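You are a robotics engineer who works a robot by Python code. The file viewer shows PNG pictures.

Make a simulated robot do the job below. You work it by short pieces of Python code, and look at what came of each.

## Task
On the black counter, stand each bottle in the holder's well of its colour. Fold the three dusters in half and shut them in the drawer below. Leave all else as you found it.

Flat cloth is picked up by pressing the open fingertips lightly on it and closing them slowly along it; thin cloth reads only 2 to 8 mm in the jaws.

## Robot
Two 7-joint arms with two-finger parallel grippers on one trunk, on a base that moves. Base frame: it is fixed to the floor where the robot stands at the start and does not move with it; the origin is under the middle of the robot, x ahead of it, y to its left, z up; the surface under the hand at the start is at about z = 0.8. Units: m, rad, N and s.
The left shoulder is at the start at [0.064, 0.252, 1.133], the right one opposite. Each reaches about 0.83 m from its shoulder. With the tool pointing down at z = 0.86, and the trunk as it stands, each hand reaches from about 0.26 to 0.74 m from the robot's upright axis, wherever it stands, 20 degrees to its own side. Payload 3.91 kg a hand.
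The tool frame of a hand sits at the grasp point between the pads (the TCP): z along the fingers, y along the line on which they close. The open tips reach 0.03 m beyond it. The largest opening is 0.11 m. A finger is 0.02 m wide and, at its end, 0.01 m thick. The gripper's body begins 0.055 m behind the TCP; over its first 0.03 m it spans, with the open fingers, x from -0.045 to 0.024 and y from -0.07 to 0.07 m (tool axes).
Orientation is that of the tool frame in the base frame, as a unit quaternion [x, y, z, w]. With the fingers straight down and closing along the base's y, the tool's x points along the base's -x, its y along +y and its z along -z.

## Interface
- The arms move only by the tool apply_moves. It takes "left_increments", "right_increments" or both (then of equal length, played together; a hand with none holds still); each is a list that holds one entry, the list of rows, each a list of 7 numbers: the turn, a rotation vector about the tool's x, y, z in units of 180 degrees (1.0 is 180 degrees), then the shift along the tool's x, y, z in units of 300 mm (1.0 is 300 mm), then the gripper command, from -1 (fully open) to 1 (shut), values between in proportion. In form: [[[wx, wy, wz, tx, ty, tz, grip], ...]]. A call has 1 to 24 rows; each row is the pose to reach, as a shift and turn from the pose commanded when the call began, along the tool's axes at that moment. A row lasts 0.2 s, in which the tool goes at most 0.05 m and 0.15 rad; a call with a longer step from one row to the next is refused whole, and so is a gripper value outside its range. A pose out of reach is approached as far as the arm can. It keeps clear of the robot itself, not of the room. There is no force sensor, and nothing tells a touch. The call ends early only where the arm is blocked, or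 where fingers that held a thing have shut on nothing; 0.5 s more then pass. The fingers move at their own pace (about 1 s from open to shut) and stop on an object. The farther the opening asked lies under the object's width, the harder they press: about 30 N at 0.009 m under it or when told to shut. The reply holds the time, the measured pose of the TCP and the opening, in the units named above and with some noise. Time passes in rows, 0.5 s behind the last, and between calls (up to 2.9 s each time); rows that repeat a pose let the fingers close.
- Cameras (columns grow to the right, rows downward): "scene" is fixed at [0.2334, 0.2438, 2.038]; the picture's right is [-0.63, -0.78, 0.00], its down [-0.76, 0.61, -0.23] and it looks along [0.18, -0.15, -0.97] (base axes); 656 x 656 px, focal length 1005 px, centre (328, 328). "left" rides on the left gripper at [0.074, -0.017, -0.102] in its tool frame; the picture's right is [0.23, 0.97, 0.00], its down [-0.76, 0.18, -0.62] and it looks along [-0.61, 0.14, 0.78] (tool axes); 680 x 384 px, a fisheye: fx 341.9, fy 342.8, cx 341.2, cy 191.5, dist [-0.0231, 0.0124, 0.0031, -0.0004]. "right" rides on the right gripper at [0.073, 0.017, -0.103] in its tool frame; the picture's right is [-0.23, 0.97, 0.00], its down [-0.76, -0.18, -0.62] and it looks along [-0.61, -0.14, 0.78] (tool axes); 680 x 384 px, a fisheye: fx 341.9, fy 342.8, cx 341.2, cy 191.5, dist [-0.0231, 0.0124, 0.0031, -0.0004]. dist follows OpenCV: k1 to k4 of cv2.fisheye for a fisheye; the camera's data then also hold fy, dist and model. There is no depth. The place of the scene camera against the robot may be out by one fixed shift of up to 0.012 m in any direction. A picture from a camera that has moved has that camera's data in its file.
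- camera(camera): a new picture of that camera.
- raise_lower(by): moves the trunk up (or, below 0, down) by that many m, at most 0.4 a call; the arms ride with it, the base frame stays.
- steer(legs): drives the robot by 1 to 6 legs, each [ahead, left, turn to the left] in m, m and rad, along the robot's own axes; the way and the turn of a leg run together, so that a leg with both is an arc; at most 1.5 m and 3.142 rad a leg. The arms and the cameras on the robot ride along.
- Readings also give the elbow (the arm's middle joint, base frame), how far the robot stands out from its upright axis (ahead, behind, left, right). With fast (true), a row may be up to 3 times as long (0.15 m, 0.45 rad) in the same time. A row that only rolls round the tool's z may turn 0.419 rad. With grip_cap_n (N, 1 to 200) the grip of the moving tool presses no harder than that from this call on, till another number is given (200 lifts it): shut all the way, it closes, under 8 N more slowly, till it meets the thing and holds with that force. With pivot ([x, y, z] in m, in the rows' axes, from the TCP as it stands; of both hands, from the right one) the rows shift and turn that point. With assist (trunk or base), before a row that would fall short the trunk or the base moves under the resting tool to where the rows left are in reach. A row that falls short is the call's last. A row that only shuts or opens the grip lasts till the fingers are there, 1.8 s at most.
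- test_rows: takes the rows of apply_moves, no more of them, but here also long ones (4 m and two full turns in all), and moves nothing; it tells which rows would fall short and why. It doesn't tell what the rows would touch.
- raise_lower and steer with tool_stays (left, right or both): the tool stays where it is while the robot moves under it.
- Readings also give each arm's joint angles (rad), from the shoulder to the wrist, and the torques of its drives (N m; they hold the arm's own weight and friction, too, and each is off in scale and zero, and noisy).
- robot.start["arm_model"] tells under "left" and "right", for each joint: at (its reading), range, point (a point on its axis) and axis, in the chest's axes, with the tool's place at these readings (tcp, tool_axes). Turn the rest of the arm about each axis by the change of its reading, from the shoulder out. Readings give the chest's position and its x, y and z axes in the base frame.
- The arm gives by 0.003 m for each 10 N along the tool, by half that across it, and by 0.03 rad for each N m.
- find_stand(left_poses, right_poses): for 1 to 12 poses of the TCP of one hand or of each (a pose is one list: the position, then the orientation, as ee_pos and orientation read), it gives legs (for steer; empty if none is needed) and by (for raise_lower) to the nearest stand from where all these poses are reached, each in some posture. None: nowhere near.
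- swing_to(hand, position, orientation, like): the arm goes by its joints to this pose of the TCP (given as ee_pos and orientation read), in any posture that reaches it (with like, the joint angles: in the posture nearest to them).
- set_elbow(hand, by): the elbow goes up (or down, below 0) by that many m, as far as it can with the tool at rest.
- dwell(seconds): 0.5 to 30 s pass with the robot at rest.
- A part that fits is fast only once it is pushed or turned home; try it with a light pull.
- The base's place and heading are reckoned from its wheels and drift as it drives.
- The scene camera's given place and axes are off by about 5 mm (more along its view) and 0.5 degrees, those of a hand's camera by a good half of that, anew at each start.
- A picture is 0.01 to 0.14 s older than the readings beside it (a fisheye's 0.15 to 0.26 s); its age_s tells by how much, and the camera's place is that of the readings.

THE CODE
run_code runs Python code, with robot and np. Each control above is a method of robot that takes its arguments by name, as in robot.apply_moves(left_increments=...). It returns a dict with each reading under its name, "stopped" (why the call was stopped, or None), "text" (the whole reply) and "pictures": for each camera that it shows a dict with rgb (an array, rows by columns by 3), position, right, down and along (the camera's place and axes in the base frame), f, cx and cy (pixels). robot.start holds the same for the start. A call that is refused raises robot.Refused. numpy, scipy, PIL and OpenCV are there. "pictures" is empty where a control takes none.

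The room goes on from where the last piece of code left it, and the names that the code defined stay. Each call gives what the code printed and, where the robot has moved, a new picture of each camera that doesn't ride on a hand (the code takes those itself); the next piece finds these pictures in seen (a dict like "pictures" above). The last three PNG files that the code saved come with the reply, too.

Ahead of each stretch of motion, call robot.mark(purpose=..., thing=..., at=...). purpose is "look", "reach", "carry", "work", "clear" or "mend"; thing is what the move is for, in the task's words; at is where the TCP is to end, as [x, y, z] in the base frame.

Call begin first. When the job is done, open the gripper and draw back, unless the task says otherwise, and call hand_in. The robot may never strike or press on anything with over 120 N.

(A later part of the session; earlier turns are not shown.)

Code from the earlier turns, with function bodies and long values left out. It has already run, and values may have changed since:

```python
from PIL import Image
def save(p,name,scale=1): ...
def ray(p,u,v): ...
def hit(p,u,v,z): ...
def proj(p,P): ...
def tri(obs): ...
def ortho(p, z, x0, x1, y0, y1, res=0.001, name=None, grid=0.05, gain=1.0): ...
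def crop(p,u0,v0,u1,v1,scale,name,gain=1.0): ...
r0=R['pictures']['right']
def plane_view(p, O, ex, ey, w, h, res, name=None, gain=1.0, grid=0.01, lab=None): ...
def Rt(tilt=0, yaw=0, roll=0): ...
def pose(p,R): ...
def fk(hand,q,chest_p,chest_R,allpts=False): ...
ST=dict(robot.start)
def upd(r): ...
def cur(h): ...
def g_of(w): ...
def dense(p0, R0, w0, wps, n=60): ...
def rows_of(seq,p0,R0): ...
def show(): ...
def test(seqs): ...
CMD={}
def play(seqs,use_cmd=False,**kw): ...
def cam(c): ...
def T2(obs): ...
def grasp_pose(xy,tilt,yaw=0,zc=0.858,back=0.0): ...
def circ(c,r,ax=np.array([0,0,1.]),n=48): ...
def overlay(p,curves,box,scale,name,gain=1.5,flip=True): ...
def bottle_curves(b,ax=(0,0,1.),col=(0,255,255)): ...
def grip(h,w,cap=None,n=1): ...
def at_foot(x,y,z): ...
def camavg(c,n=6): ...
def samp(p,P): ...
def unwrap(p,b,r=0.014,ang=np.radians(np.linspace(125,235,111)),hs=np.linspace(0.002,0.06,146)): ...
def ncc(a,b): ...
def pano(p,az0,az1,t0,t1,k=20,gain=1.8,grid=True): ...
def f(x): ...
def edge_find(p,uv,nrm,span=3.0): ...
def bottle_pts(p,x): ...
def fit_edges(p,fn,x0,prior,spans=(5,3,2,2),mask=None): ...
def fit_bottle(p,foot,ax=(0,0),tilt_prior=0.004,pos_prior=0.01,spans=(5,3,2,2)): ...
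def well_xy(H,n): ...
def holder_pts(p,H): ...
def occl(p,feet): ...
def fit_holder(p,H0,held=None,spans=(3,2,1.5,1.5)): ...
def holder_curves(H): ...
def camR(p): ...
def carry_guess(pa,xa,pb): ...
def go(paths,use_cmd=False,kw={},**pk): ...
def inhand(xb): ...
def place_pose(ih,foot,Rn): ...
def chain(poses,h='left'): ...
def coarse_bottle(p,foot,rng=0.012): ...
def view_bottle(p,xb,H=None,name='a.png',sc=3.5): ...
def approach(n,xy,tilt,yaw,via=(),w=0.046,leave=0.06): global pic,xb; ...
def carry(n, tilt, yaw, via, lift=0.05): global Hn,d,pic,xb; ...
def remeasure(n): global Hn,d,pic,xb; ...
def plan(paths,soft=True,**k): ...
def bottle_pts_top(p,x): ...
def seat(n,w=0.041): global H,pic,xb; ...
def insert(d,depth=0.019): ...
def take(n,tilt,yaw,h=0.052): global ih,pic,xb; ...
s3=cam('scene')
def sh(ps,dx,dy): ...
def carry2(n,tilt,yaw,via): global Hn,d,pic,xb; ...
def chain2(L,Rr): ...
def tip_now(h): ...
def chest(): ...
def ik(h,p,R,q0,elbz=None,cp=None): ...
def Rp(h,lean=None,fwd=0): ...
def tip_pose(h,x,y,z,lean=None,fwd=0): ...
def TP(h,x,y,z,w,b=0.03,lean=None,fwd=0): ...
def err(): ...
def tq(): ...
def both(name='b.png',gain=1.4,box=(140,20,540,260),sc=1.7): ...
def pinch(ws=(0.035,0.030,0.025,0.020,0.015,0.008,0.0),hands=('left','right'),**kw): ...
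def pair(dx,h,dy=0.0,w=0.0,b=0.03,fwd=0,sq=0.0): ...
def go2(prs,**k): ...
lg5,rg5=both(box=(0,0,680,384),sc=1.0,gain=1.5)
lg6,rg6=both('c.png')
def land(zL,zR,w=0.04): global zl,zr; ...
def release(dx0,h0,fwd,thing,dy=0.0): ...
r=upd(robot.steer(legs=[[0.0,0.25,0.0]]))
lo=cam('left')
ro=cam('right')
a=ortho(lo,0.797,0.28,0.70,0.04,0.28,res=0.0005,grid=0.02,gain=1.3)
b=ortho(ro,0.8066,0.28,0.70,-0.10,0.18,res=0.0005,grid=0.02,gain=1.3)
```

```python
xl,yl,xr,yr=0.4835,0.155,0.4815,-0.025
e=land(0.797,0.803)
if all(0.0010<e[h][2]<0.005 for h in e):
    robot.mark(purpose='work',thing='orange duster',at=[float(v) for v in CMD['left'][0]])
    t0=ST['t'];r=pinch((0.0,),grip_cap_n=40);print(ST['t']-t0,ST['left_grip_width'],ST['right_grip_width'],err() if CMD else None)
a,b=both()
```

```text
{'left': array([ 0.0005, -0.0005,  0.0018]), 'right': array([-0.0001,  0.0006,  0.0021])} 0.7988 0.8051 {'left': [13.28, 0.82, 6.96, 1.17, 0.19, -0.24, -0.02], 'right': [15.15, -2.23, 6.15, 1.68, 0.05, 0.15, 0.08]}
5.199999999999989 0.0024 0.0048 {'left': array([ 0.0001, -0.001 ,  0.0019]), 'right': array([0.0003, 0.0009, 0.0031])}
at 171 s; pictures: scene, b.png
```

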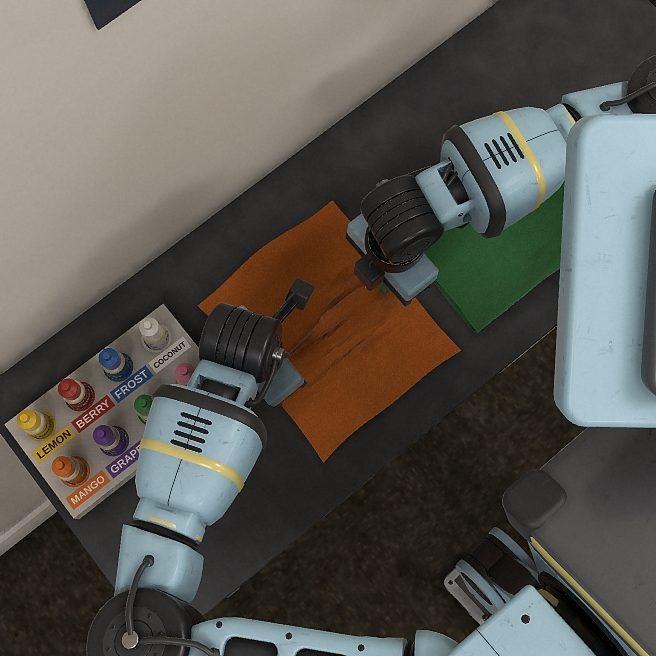

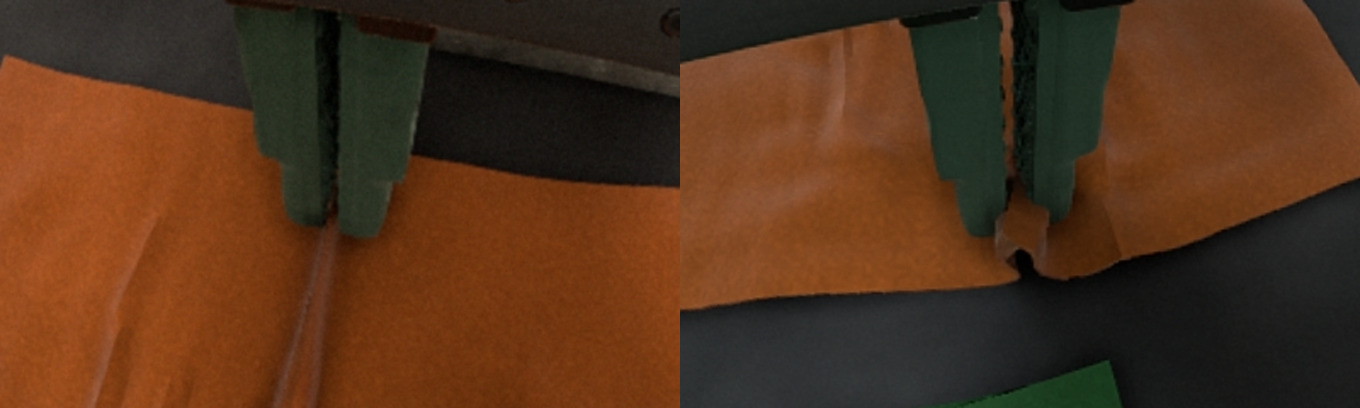

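```python
robot.mark(purpose='work',thing='orange duster',at=[float(v) for v in pair(-0.118,0.008)[0][0]])
r=go2([pair(0.0,0.03),pair(0.03,0.11),pair(0.045,0.145)],v=0.022,acc=0.005,vend=0.004,v0=0.003);print(ST['left_grip_width'],ST['right_grip_width'])
a,b=both('c.png',box=(0,0,680,384),sc=1.0,gain=1.3)
assert not r['stopped'] and min(ST['left_grip_width'],ST['right_grip_width'])>0.0015
r=go2([pair(0.022,0.128,b=0.015),pair(-0.022,0.095,b=0.02,fwd=2),pair(-0.08,0.04,b=0.02,fwd=6),pair(-0.118,0.008,fwd=8)],v=0.018,acc=0.004,vend=0.004,v0=0.004);show()
a,b=both(box=(0,0,680,384),sc=1.0,gain=1.3)
ims=[ortho(p,0.725,0.22,0.34,-0.40,-0.18,res=0.0003,grid=0.01,gain=1.3) for p in(r0,rg5,rg6,s3)]
Image.fromarray(np.vstack([np.hstack(ims[:2]),np.hstack(ims[2:])])).save('a.png')
```

```text
0.0024 0.0028
left [0.3612 0.1582 0.8374] z [ 0.134 -0.127 -0.983] y [-0.991  0.003 -0.136] w 0.0024 q [1.662, 1.082, -1.571, 2.386, -2.044, 1.316, -0.243] elb [0.2329, 0.471, 1.065]
right [ 0.3588 -0.0257  0.8434] z [ 0.14   0.055 -0.989] y [-0.99   0.001 -0.14 ] w 0.0028 q [1.761, 0.171, -1.644, 1.993, 1.117, -1.562, 0.26] elb [0.3841, -0.34, 1.038]
t 178.0 base [-0.0008, -0.0608, 0.004] chest [0.0469, -0.0617, 1.1424] stopped None
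at 178 s; pictures: scene, c.png, b.png, a.png
```

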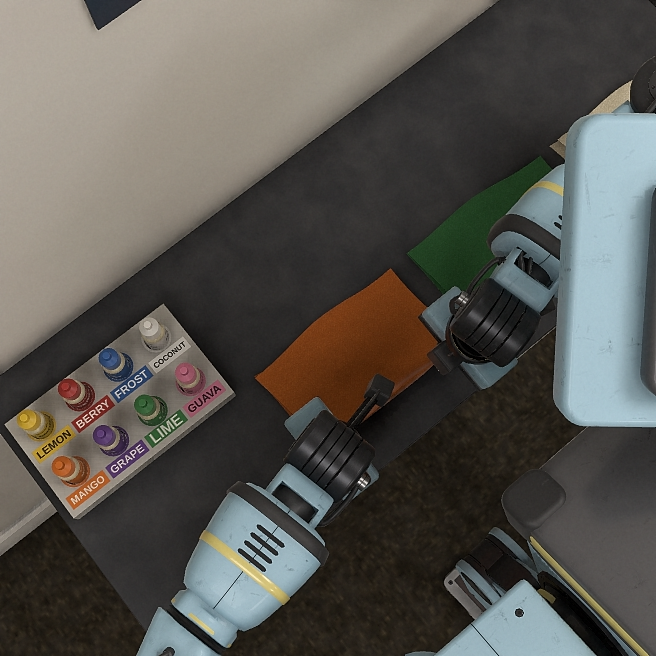

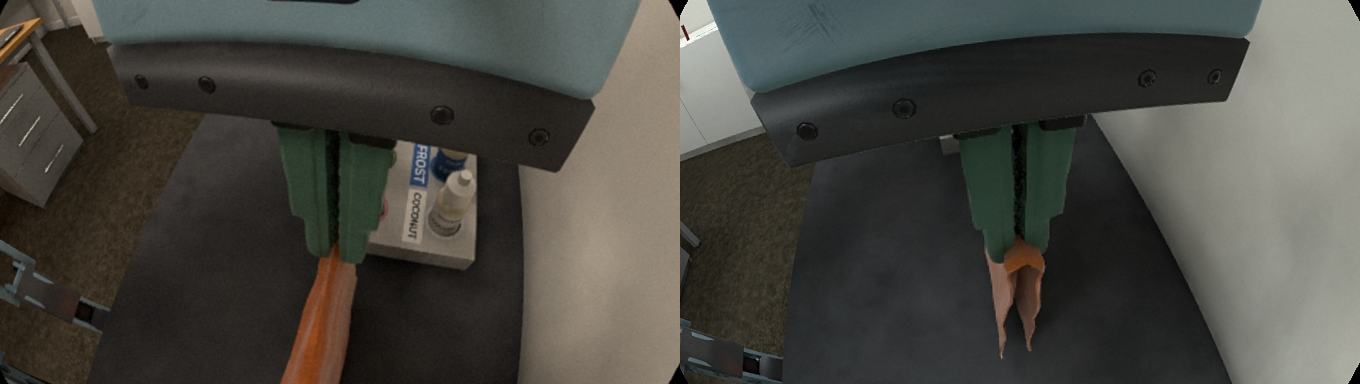

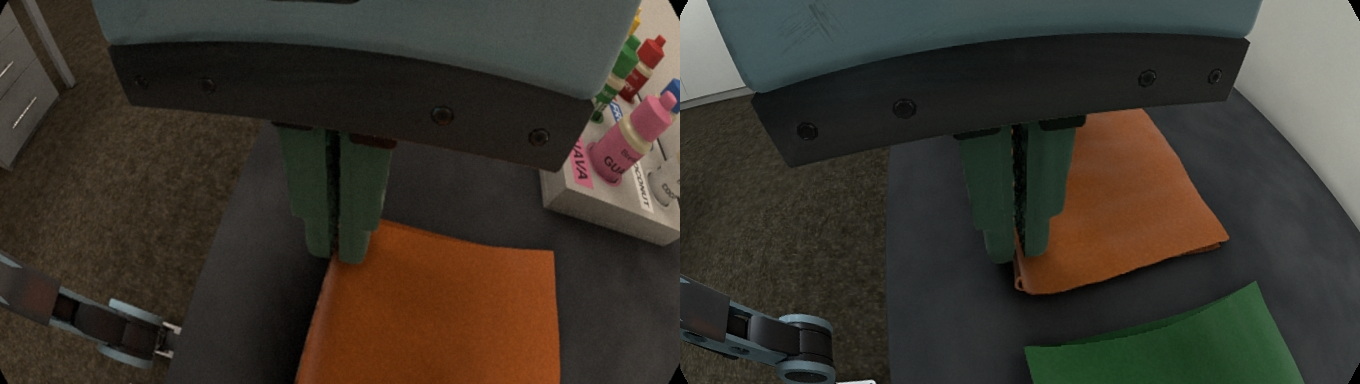

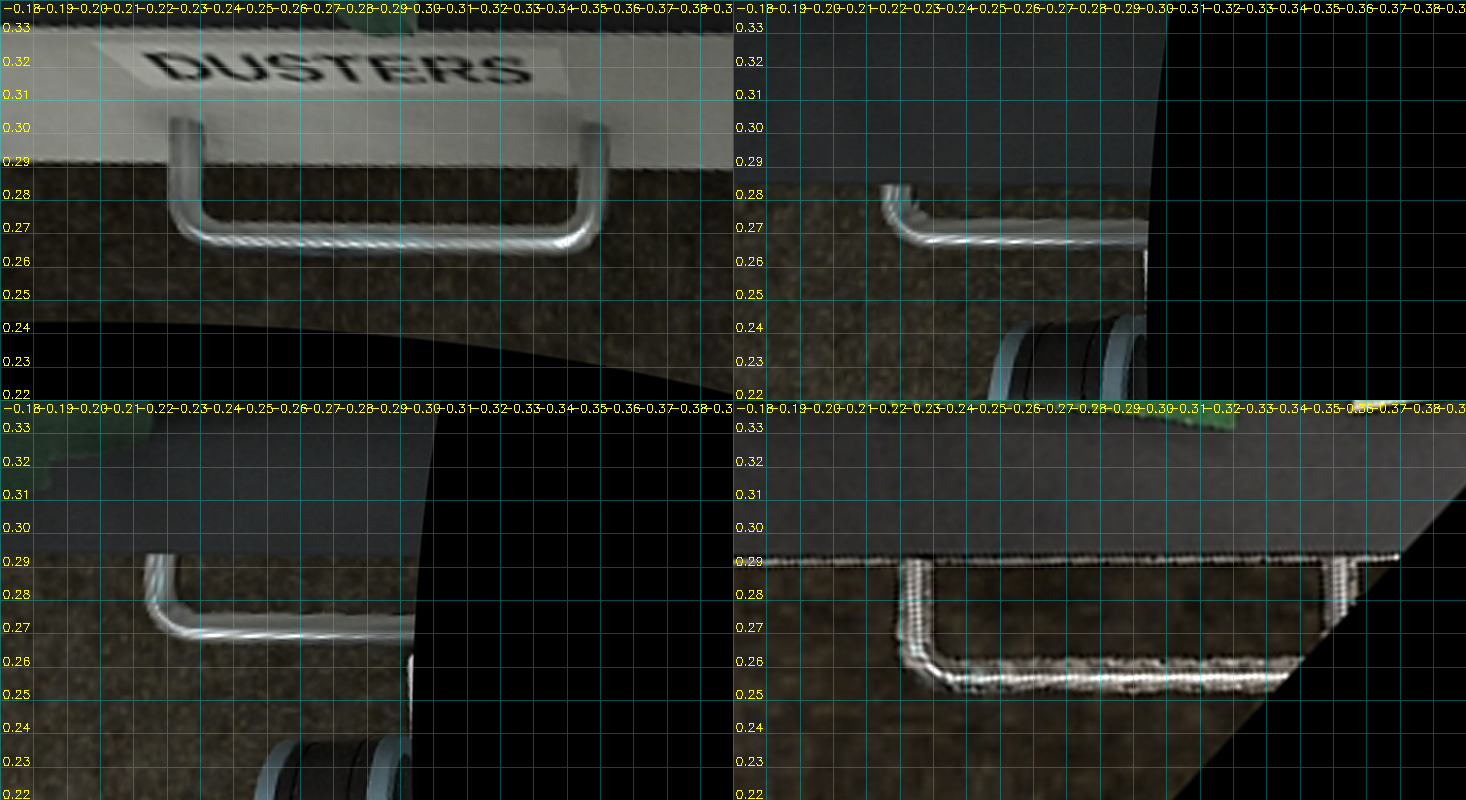

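```python
release(-0.118,0.008,8,'orange duster')
go2([pair(-0.125,0.04,w=0.04,fwd=6,b=0.02),pair(-0.075,0.065,w=0.04,fwd=2)],soft=False,vend=0.012)
lof,rof=both('c.png',box=(0,0,680,384),sc=1.0,gain=1.3)
def bar_pose(x,y,z,fwd,back=0.0,deep=0.016):
    R=Rp('right',0,fwd);return np.array([x,y,z])-(deep+back)*R.as_matrix()[:,2],R
for bx in(-0.20,-0.22,-0.25):
  for f0,f1 in((25,25),(25,12)):
    ps=[bar_pose(0.27,-0.287,0.72,f0,0.11),bar_pose(0.27,-0.287,0.72,f0),bar_pose(0.15,-0.287,0.72,(f0+f1)/2),bar_pose(0.08,-0.287,0.72,f1),bar_pose(0.05,-0.287,0.72,f1),bar_pose(0.02,-0.287,0.72,f1),bar_pose(0.02,-0.287,0.72,f1,0.06)]
    print(bx,f0,f1,chain(sh(ps,bx,0),'right')[:150])
  # pinch orange from base y=-0.06; lay and pinch green, beige from base y=-0.30
  for name,yc,by,pts in(('orange',0.065,0,[(0.36,0.86),(0.35,0.80),(0.33,0.96)]),('lay',-0.287,-0.24,[(0.29,0.94),(0.28,0.83),(0.2,0.76),(0.12,0.70),(0.11,0.80)]),('green',-0.18,-0.24,[(0.36,0.86),(0.35,0.80),(0.33,0.96)]),('beige',-0.432,-0.24,[(0.36,0.86),(0.35,0.80),(0.33,0.96)])):
    print('   ',name,chain2(sh([tip_pose('left',x,yc+0.09,z) for x,z in pts],bx,by),sh([tip_pose('right',x,yc-0.09,z) for x,z in pts],bx,by))[:200])
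```

```text
open 0.0296 0.03
-0.2 25 25 right hand would fall short: row 5, 6, 7 (row 5: joint 4 at its end (1 is at the shoulder); short by 0.017 m and 0.0 rad; the last pose is in reach wi
-0.2 25 12 right hand would fall short: row 6, 7 (row 6: joint 4 at its end (1 is at the shoulder); short by 0.028 m and 0.0 rad; the last pose is in reach with 
    orange every row is in reach
    lay every row is in reach
    green every row is in reach
    beige every row is in reach
-0.22 25 25 right hand would fall short: row 6, 7 (row 6: joint 4 at its end (1 is at the shoulder); short by 0.026 m and 0.0 rad; the last pose is in reach with 
-0.22 25 12 right hand would fall short: row 6, 7 (row 6: joint 4 at its end (1 is at the shoulder); short by 0.008 m and 0.0 rad; the last pose is in reach with 
    orange every row is in reach
    lay every row is in reach
    green every row is in reach
    beige every row is in reach
-0.25 25 25 right hand would fall short: row 7 (row 7: joint 4 at its end (1 is at the shoulder); short by 0.059 m and 0.0 rad; the last pose is in reach with the
-0.25 25 12 right hand would fall short: row 7 (row 7: joint 4 at its end (1 is at the shoulder); short by 0.047 m and 0.0 rad; the last pose is in reach with the
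    orange every row is in reach
    lay every row is in reach
    green every row is in reach
    beige every row is in reach
at 180 s; pictures: scene, c.png
```

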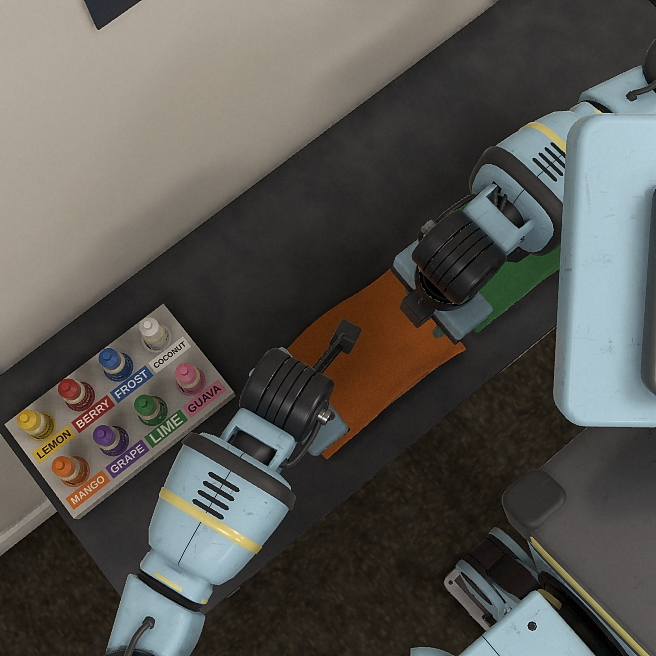

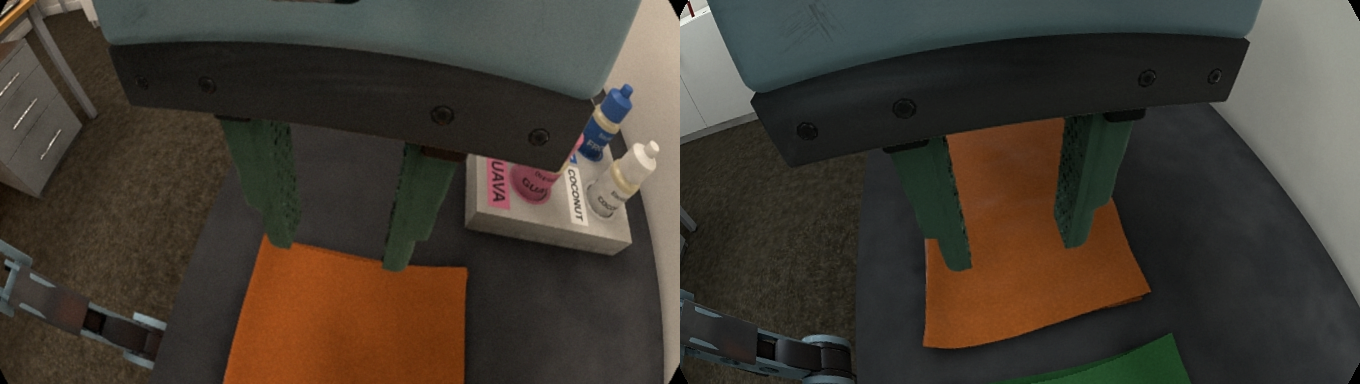

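```python
robot.mark(purpose='reach',thing='drawer handle',at=[float(v) for v in bar_pose(0.27,-0.287,0.72,25)[0]])
r=upd(robot.steer(legs=[[-0.25,0.0,0.0]]));print(r['stopped'],ST['robot x, y, heading']);assert not r['stopped']
CMD.update({h:cur(h) for h in('left','right')})
ph=cam('right')
go({'right':[bar_pose(0.27,-0.25,0.72,22,0.12)+(0.034,0.04),bar_pose(0.27,-0.287,0.72,25,0.05)+(0.032,)]},use_cmd=True,vend=0.003);show()
rh=cam('right');sh_=cam('scene')
overlay(rh,[],(0,0,680,384),2,'a.png',1.5)
Image.fromarray(np.hstack([ortho(p,0.72,0.20,0.36,-0.40,-0.18,res=0.0003,grid=0.01,gain=1.3) for p in(rh,sh_)])).save('b.png')
```

```text
None [-0.2454, -0.0635, -0.003]
left [0.1626 0.1552 0.8949] z [ 0.032 -0.123 -0.992] y [-0.999  0.005 -0.033] w 0.0396 q [1.826, 1.011, -1.485, 2.213, -1.709, 1.433, -0.379] elb [0.0181, 0.454, 1.091]
right [ 0.2422 -0.287   0.7797] z [ 0.426 -0.001 -0.905] y [-0.905 -0.    -0.426] w 0.034 q [1.689, 0.878, -1.733, 2.033, 0.712, -1.178, -0.192] elb [0.0378, -0.553, 1.047]
t 184.9 base [-0.2458, -0.0635, -0.003] chest [-0.1986, -0.0636, 1.1421] stopped None
at 185 s; pictures: scene, a.png, b.png
```

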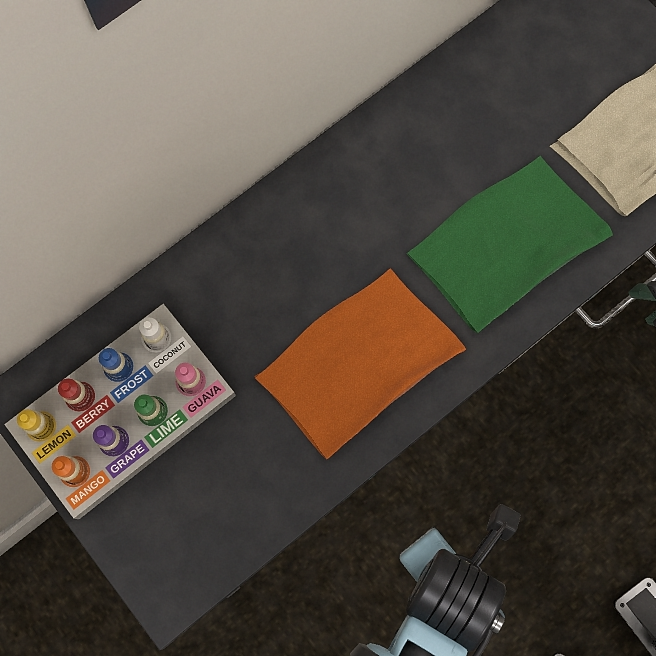

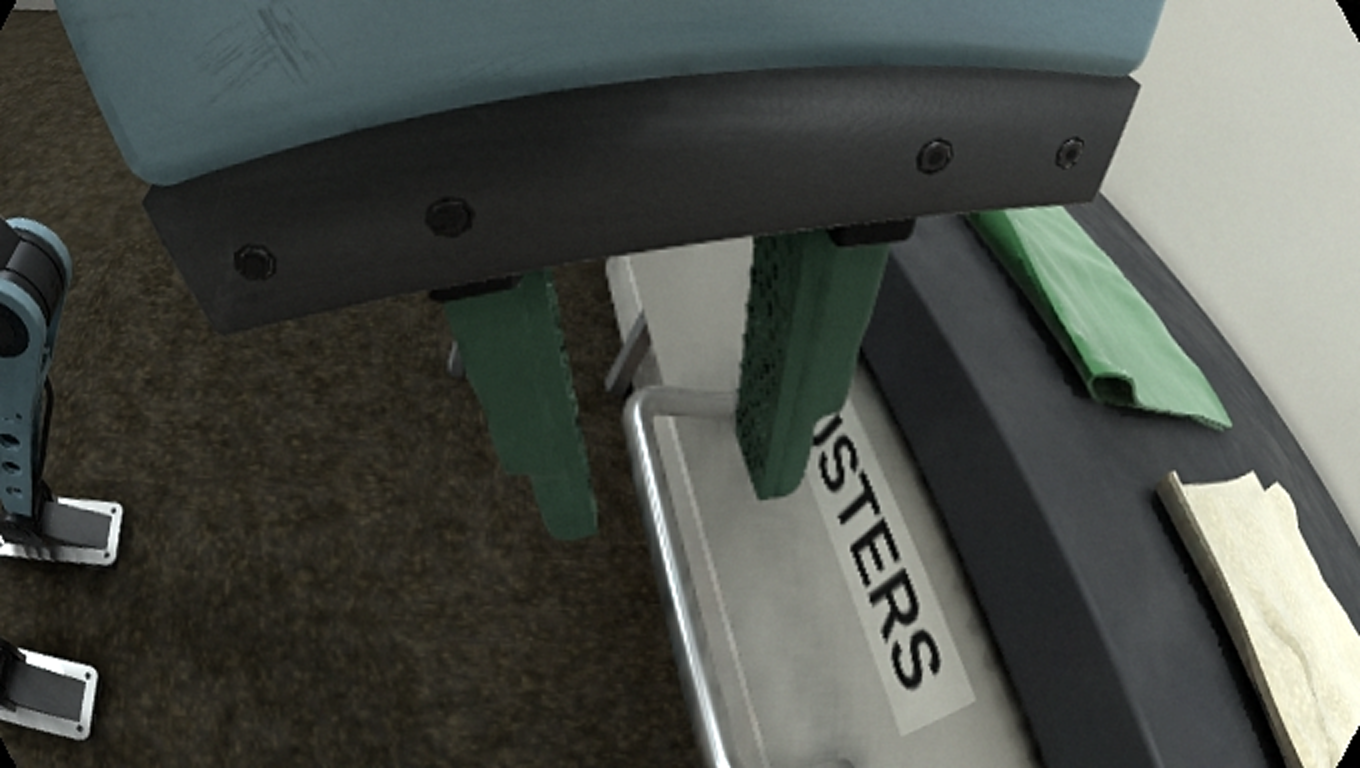

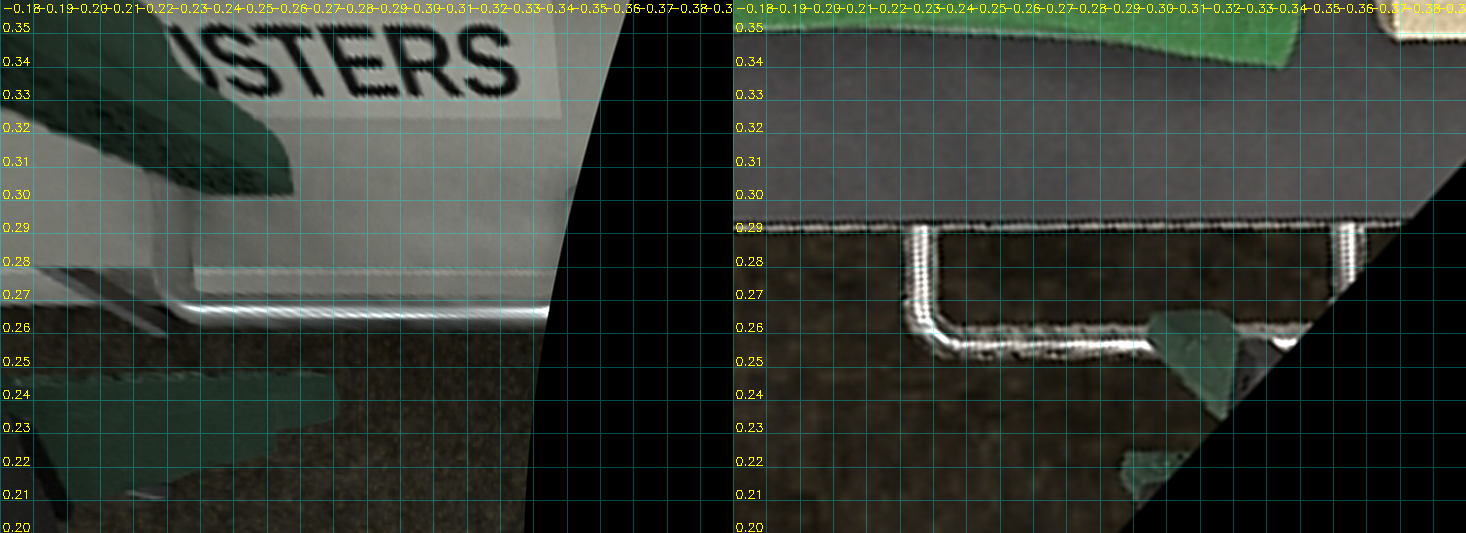

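```python
bx_,by_,bz_=0.267,-0.287,0.72
go({'right':[bar_pose(bx_,by_,bz_,25)+(0.032,)]},use_cmd=True,v=0.025)
print('err',(cur('right')[0]-CMD['right'][0]).round(4))
grip('right',0.0,cap=40);print(ST['right_grip_width'],(cur('right')[0]-CMD['right'][0]).round(4),ST['right_joint torques'])
assert 0.005<ST['right_grip_width']<0.013
robot.mark(purpose='work',thing='drawer',at=[float(v) for v in bar_pose(0.03,by_,bz_,10)[0]])
r=go({'right':[bar_pose(bx_-0.03,by_,bz_,25)+(0,0.0),bar_pose(bx_-0.15,by_,bz_,17)+(0,)]},use_cmd=True,v=0.02,acc=0.002,v0=0.003,vend=0.008,soft=False)
print(ST['right_grip_width'],(cur('right')[0]-CMD['right'][0]).round(4) if CMD else None,ST['right_joint torques']);show()
rd=cam('right');overlay(rd,[],(0,0,680,384),2,'a.png',1.5);
```

```text
err [0.0005 0.0006 0.0003]
0.0096 [0.0021 0.0004 0.0013] [11.22, 1.87, 5.09, 3.28, 0.34, -0.07, 0.15]
0.0096 [0.0056 0.0006 0.0006] [5.17, 4.03, 2.0, 6.59, 1.78, -0.09, 0.15]
left [0.1634 0.1553 0.8947] z [ 0.032 -0.123 -0.992] y [-0.999  0.005 -0.033] w 0.0396 q [1.824, 1.011, -1.485, 2.213, -1.709, 1.433, -0.379] elb [0.0181, 0.454, 1.091]
right [ 0.1179 -0.2864  0.7359] z [ 0.313  0.001 -0.95 ] y [-0.95  -0.006 -0.313] w 0.0096 q [1.531, 0.958, -1.826, 2.274, 0.552, -1.265, -0.021] elb [0.0021, -0.571, 1.0209]
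t 189.8 base [-0.2458, -0.0635, -0.003] chest [-0.1982, -0.0635, 1.1421] stopped None
at 190 s; pictures: scene, a.png
```

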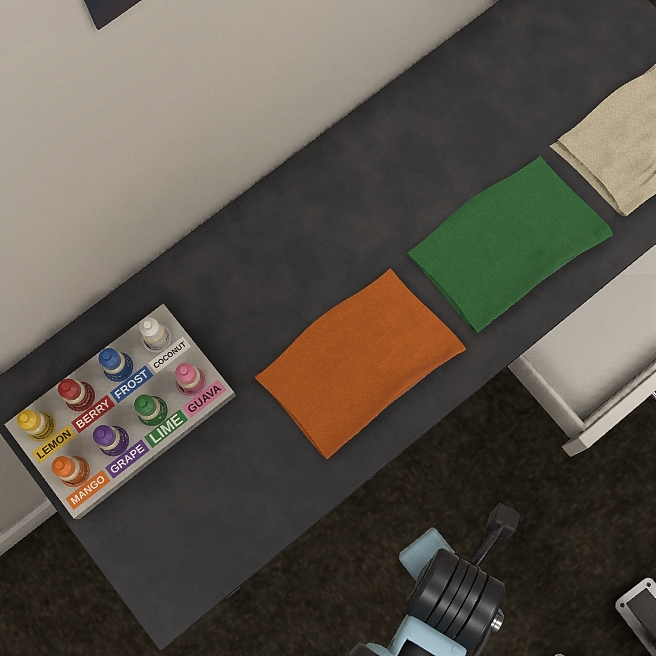

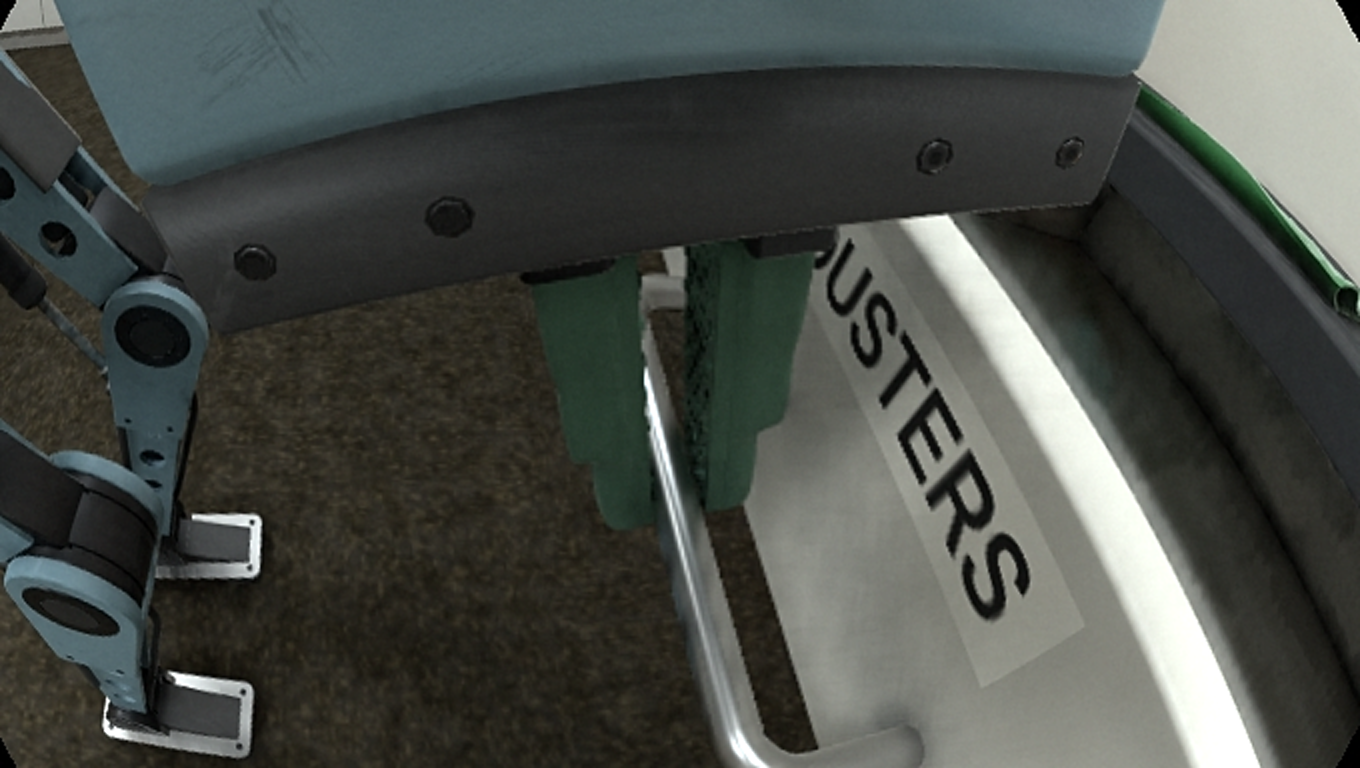

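```python
def unflip(u,v,sc=2,box=(0,0,680,384)): return box[2]-u/sc-0.5,box[3]-v/sc-0.5
for z in(0.69,0.70):
    print(z,[hit(rd,*unflip(u,v),z).round(3) for u,v in((1085,240),(1170,335),(1290,470),(1000,222))])
print('front top edge',[hit(rd,*unflip(u,v),0.78).round(3) for u,v in((1000,380),(1055,350),(1200,765),(1255,765))])
sd=cam('scene')
a=ortho(sd,0.77,0.08,0.36,-0.34,-0.04,res=0.0004,grid=0.02,gain=1.2);b=ortho(sd,0.69,0.08,0.36,-0.34,-0.04,res=0.0004,grid=0.02,gain=1.2)
Image.fromarray(np.hstack([a,b])).save('a.png')
plane_view(rd,np.array([0.1555,-0.2,0.80]),[0,-1,0],[0,0,-1],0.2,0.13,0.00025,'b.png',gain=1.2,grid=0.01);
```

```text
0.69 [array([ 0.493, -0.091,  0.69 ]), array([ 0.513, -0.183,  0.69 ]), array([ 0.576, -0.299,  0.69 ]), array([ 0.386, -0.102,  0.69 ])]
0.7 [array([ 0.463, -0.111,  0.7  ]), array([ 0.48 , -0.195,  0.7  ]), array([ 0.539, -0.303,  0.7  ]), array([ 0.363, -0.121,  0.7  ])]
front top edge [array([ 0.144, -0.315,  0.78 ]), array([ 0.164, -0.308,  0.78 ]), array([ 0.147, -0.374,  0.78 ]), array([ 0.16, -0.38,  0.78])]
at 190 s; pictures: a.png, b.png
```

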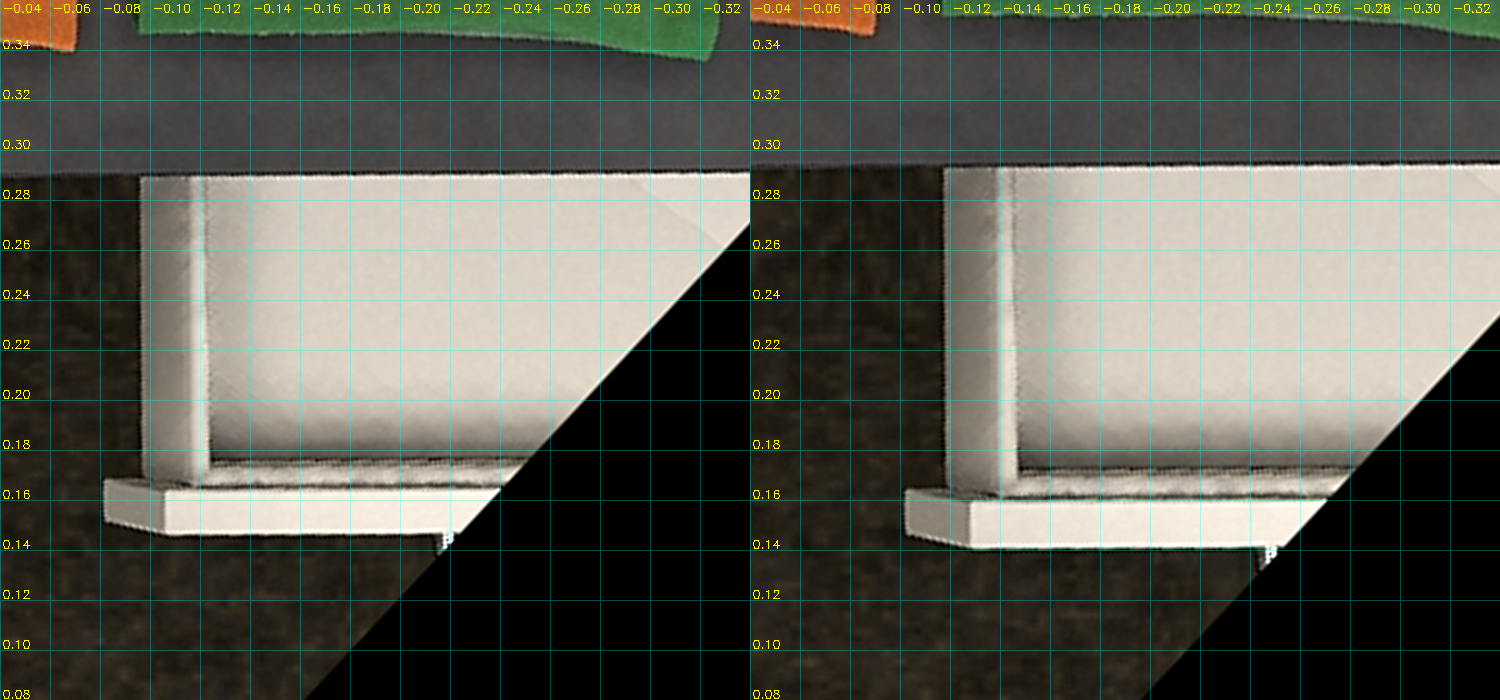

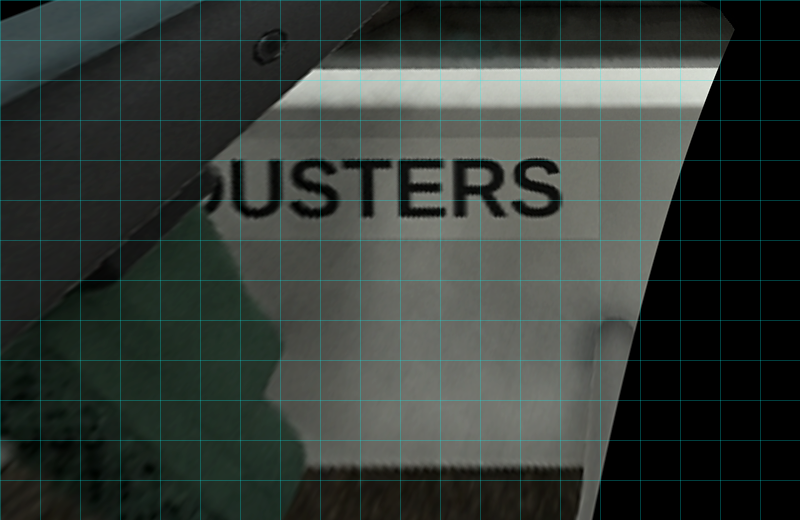

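```python
for dx,f in((0.205,12),(0.225,10),(0.243,8)):
    r=go({'right':[bar_pose(bx_-dx,by_,bz_,f)+(0,)]},use_cmd=True,v=0.012,acc=0.004,v0=0.006,vend=0.006,soft=False)
    e=(cur('right')[0]-CMD['right'][0]) if CMD else None
    print(dx,ST['right_grip_width'],None if e is None else e.round(4),ST['right_joint torques'])
    if e is None or e[0]>0.009: break
show()
sd=cam('scene');ortho(sd,0.77,0.0,0.36,-0.34,-0.04,res=0.0005,grid=0.02,gain=1.2,name='a.png');
```

```text
0.205 0.0096 [0.0058 0.0005 0.0002] [3.98, 4.36, 0.78, 6.63, 1.97, -0.01, 0.16]
0.225 0.0096 [0.0056 0.0006 0.0001] [4.06, 3.88, 0.56, 6.28, 2.03, -0.22, 0.12]
0.243 0.0096 [0.0061 0.0006 0.0003] [3.1, 4.89, 0.23, 6.92, 2.0, -0.19, 0.32]
left [0.1634 0.1554 0.8946] z [ 0.031 -0.124 -0.992] y [-0.999  0.005 -0.031] w 0.0396 q [1.822, 1.011, -1.487, 2.213, -1.71, 1.431, -0.379] elb [0.0179, 0.454, 1.0921]
right [ 0.0279 -0.2864  0.7361] z [ 0.165 -0.001 -0.986] y [-0.986 -0.004 -0.165] w 0.0096 q [1.456, 1.005, -1.883, 2.443, 0.559, -1.353, 0.054] elb [-0.018, -0.581, 1.0141]
t 193.2 base [-0.2458, -0.0635, -0.003] chest [-0.1979, -0.0634, 1.1426] stopped None
at 193 s; pictures: scene, a.png
```

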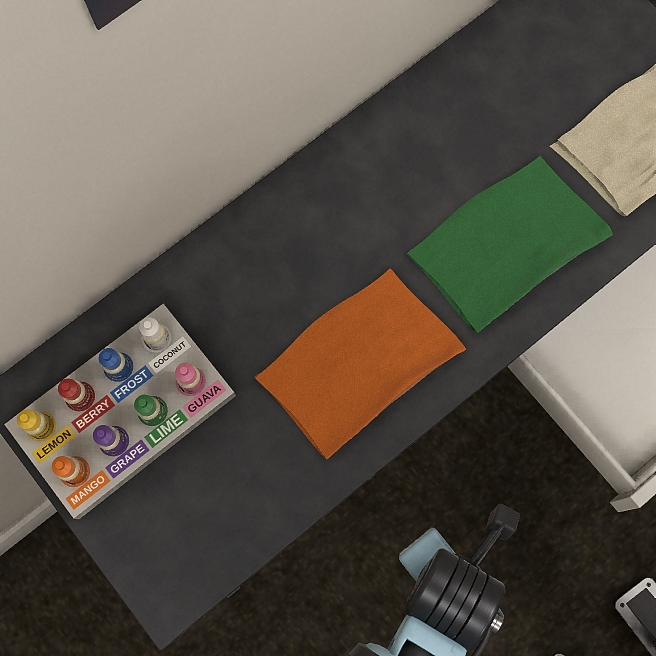

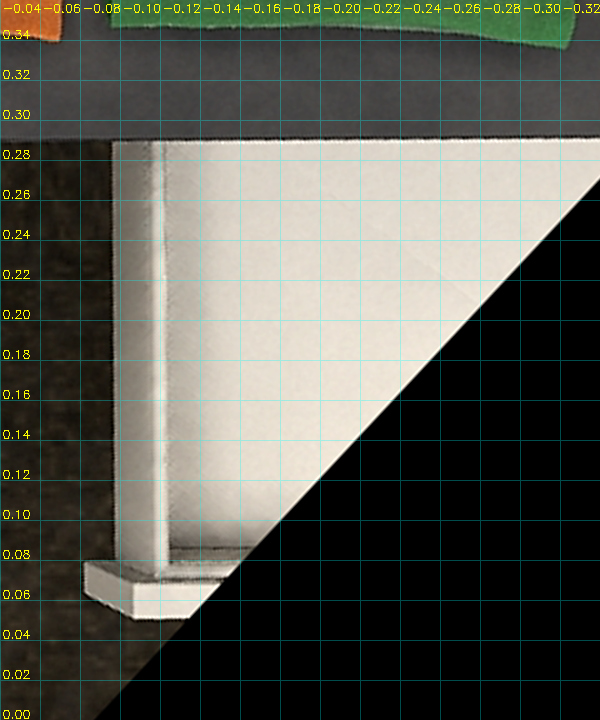

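```python
ortho(sd,0.805,0.30,0.52,-0.56,0.20,res=0.00055,grid=0.02,gain=1.2,name='c.png')
xbar=bx_-0.243+0.005
robot.mark(purpose='clear',thing='drawer handle',at=[float(v) for v in bar_pose(xbar+0.003,by_,bz_+0.09,-12)[0]])
play({'right':[bar_pose(xbar-0.001,by_,bz_,8)+(0.016,),bar_pose(xbar,by_,bz_+0.001,7)+(0.026,),bar_pose(xbar,by_,bz_+0.003,6)+(0.028,)]},use_cmd=True,grip_cap_n=200)
print(ST['right_grip_width']);assert ST['right_grip_width']>0.02
xl,yl,xr,yr=0.356,0.152,0.357,-0.022;zl,zr=0.7988,0.8052
robot.mark(purpose='reach',thing='orange duster',at=[float(v) for v in tip_pose('right',xr,yr,zr)[0]])
pl_,Rl_=CMD['left']
paths={'right':[bar_pose(xbar,by_,bz_+0.025,-2)+(0.028,0.01),bar_pose(xbar+0.004,by_+0.003,bz_+0.095,-14)+(0.028,0.02),TP('right',0.14,-0.22,0.86,0.028,0.05,fwd=-6),TP('right',0.33,-0.04,0.87,0.028,0.04),TP('right',xr,yr,zr+0.035,0.028,fwd=2)],
       'left':[(pl_,Rl_,0.04,0),(pl_,Rl_,0.04,0),TP('left',0.20,0.155,0.865,0.035,0.03,fwd=2),TP('left',0.335,0.155,0.862,0.028,0.04),TP('left',xl,yl,zl+0.035,0.028,fwd=2)]}
go(paths,use_cmd=True,vend=0.003);show()
def look_fold(yc,name='a.png',x0=0.30,x1=0.52):
    a,b=cam('left'),cam('right')
    A=ortho(a,0.803,x0,x1,yc+0.03,yc+0.15,res=0.00025,grid=0.01,gain=1.4);B=ortho(b,0.810,x0,x1,yc-0.15,yc-0.03,res=0.00025,grid=0.01,gain=1.4)
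    Image.fromarray(np.hstack([A,B])).save(name);return a,b
lo2,ro2=look_fold(0.065);both('b.png');
```

```text
0.0288
left [0.3547 0.1559 0.8641] z [ 0.037 -0.121 -0.992] y [-0.999 -0.001 -0.037] w 0.028 q [1.826, 0.632, -1.459, 1.365, -1.672, 1.408, -0.852] elb [0.1, 0.361, 1.0749]
right [ 0.356  -0.0229  0.8708] z [ 0.032  0.052 -0.998] y [-0.999 -0.003 -0.033] w 0.0288 q [1.902, -0.072, -1.56, 0.866, 1.456, -1.435, -0.637] elb [0.145, -0.2621, 1.0871]
t 197.9 base [-0.2458, -0.0635, -0.003] chest [-0.1986, -0.0636, 1.1424] stopped None
at 198 s; pictures: scene, c.png, a.png, b.png
```

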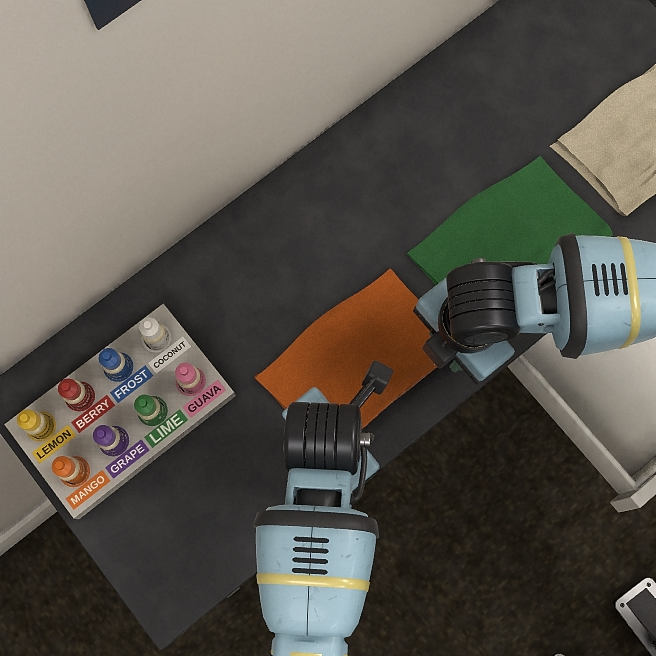

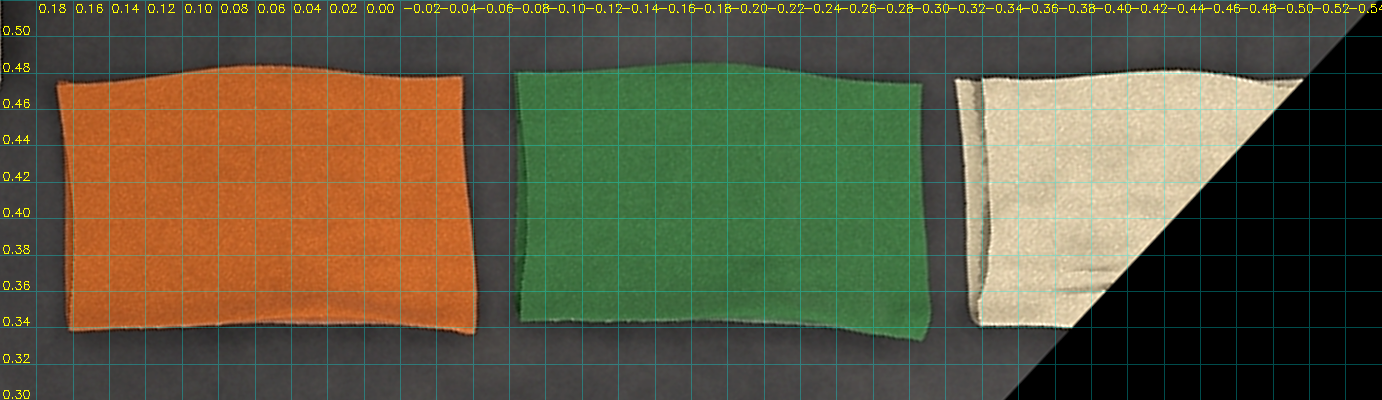

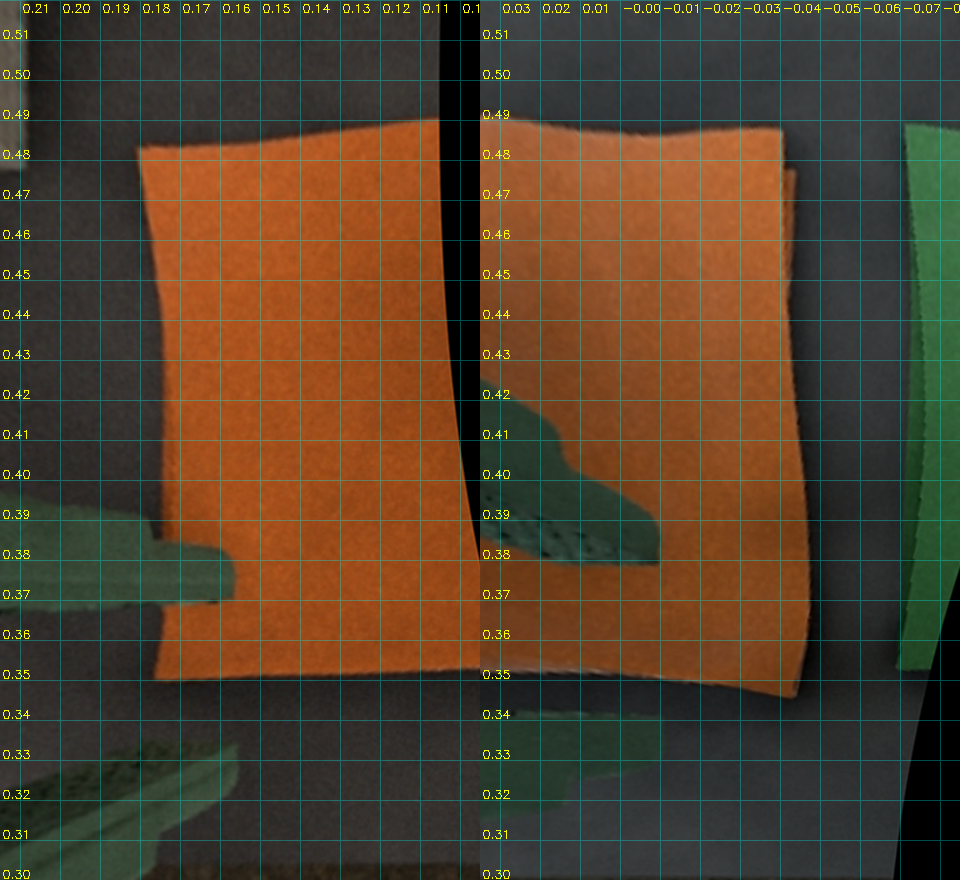

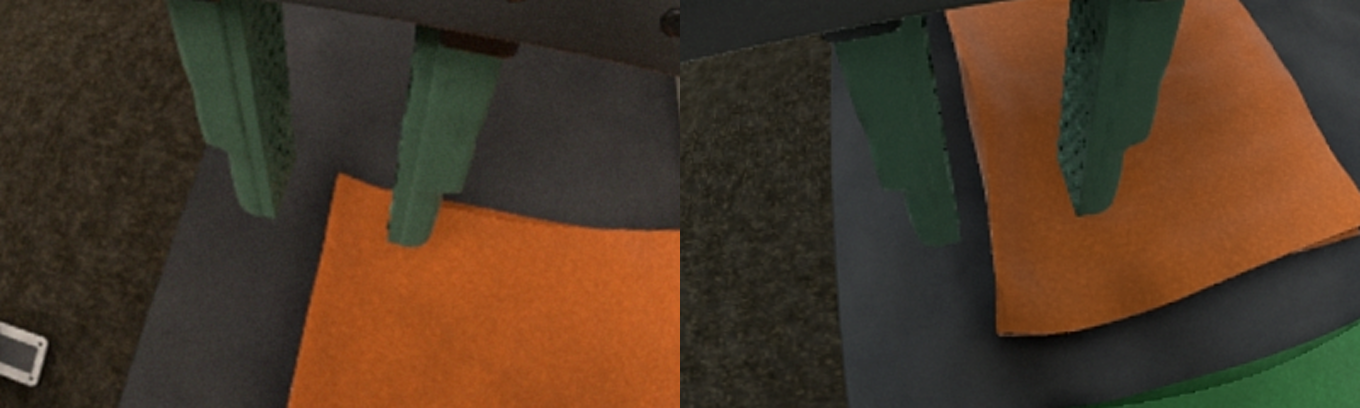

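```python
def land2(zL,zR,w=0.028):
    global zl,zr
    go({'left':[TP('left',xl,yl,zL+0.018,w,0.01,fwd=2),TP('left',xl,yl,zL,w,fwd=2)],'right':[TP('right',xr,yr,zR+0.016,w,0.01,fwd=2),TP('right',xr,yr,zR,w,fwd=2)]},use_cmd=True,v=0.014,vend=0.002,acc=0.004)
    e=err();zl,zr=tip_now('left')[2],tip_now('right')[2];print(e,round(zl,4),round(zr,4),tq());return e
def scoop(w0=0.028):
    global xl,xr
    ws=[0.028,0.024,0.020,0.016,0.012,0.006,0.0,0.0,0.0];dxs=[0.002,0.004,0.006,0.008,0.0105,0.0125,0.0128,0.013,0.013]
    r=play({h:[(CMD[h][0]+[dx,0,0],CMD[h][1],w) for dx,w in zip(dxs[:-1],ws[:-1])] for h in('left','right')},use_cmd=True)
    xl+=0.013;xr+=0.013;print(ST['t'],ST['left_grip_width'],ST['right_grip_width'],err() if CMD else None);return r
xl,yl,xr,yr=0.356,0.152,0.354,-0.023
print(tq())
e=land2(0.7975,0.8035)
a,b=both('a.png')
if all(0.0010<e[h][2]<0.005 for h in e):
    robot.mark(purpose='work',thing='orange duster',at=[float(v) for v in CMD['left'][0]+[0.013,0,0]])
    r=scoop()
    a,b=both()
```

```text
{'left': [18.29, 0.29, 8.02, 0.83, -0.04, -0.26, 0.21], 'right': [19.07, -1.24, 5.61, 1.35, -0.06, 0.24, 0.09]}
{'left': array([ 0.    , -0.0006,  0.001 ]), 'right': array([0.    , 0.0002, 0.0023])} 0.7985 0.8059 {'left': [16.65, 1.3, 6.75, 0.47, -0.25, -0.27, 0.06], 'right': [15.87, -1.62, 4.07, 1.05, 0.05, 0.38, 0.06]}
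at 199 s; pictures: scene, a.png
```

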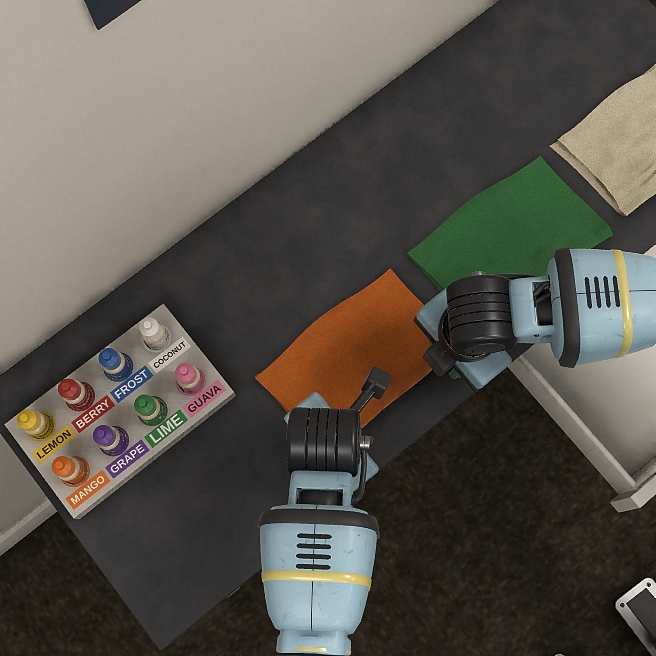

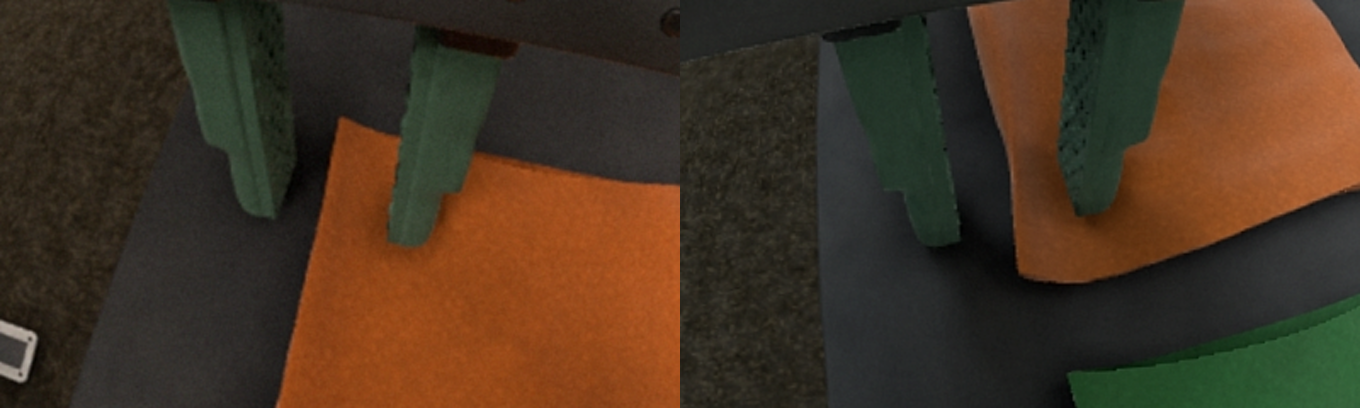

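```python
CMD['left']=(CMD['left'][0]-[0,0,0.0007],CMD['left'][1])
robot.mark(purpose='work',thing='orange duster',at=[float(v) for v in CMD['left'][0]+[0.013,0,0]])
r=scoop()
a,b=both(box=(240,40,440,200),sc=3.3)
```

```text
206.3 0.0072 0.0076 {'left': array([-0.002 , -0.0004,  0.0022]), 'right': array([-0.0021,  0.001 ,  0.0026])}
at 206 s; pictures: scene, b.png
```

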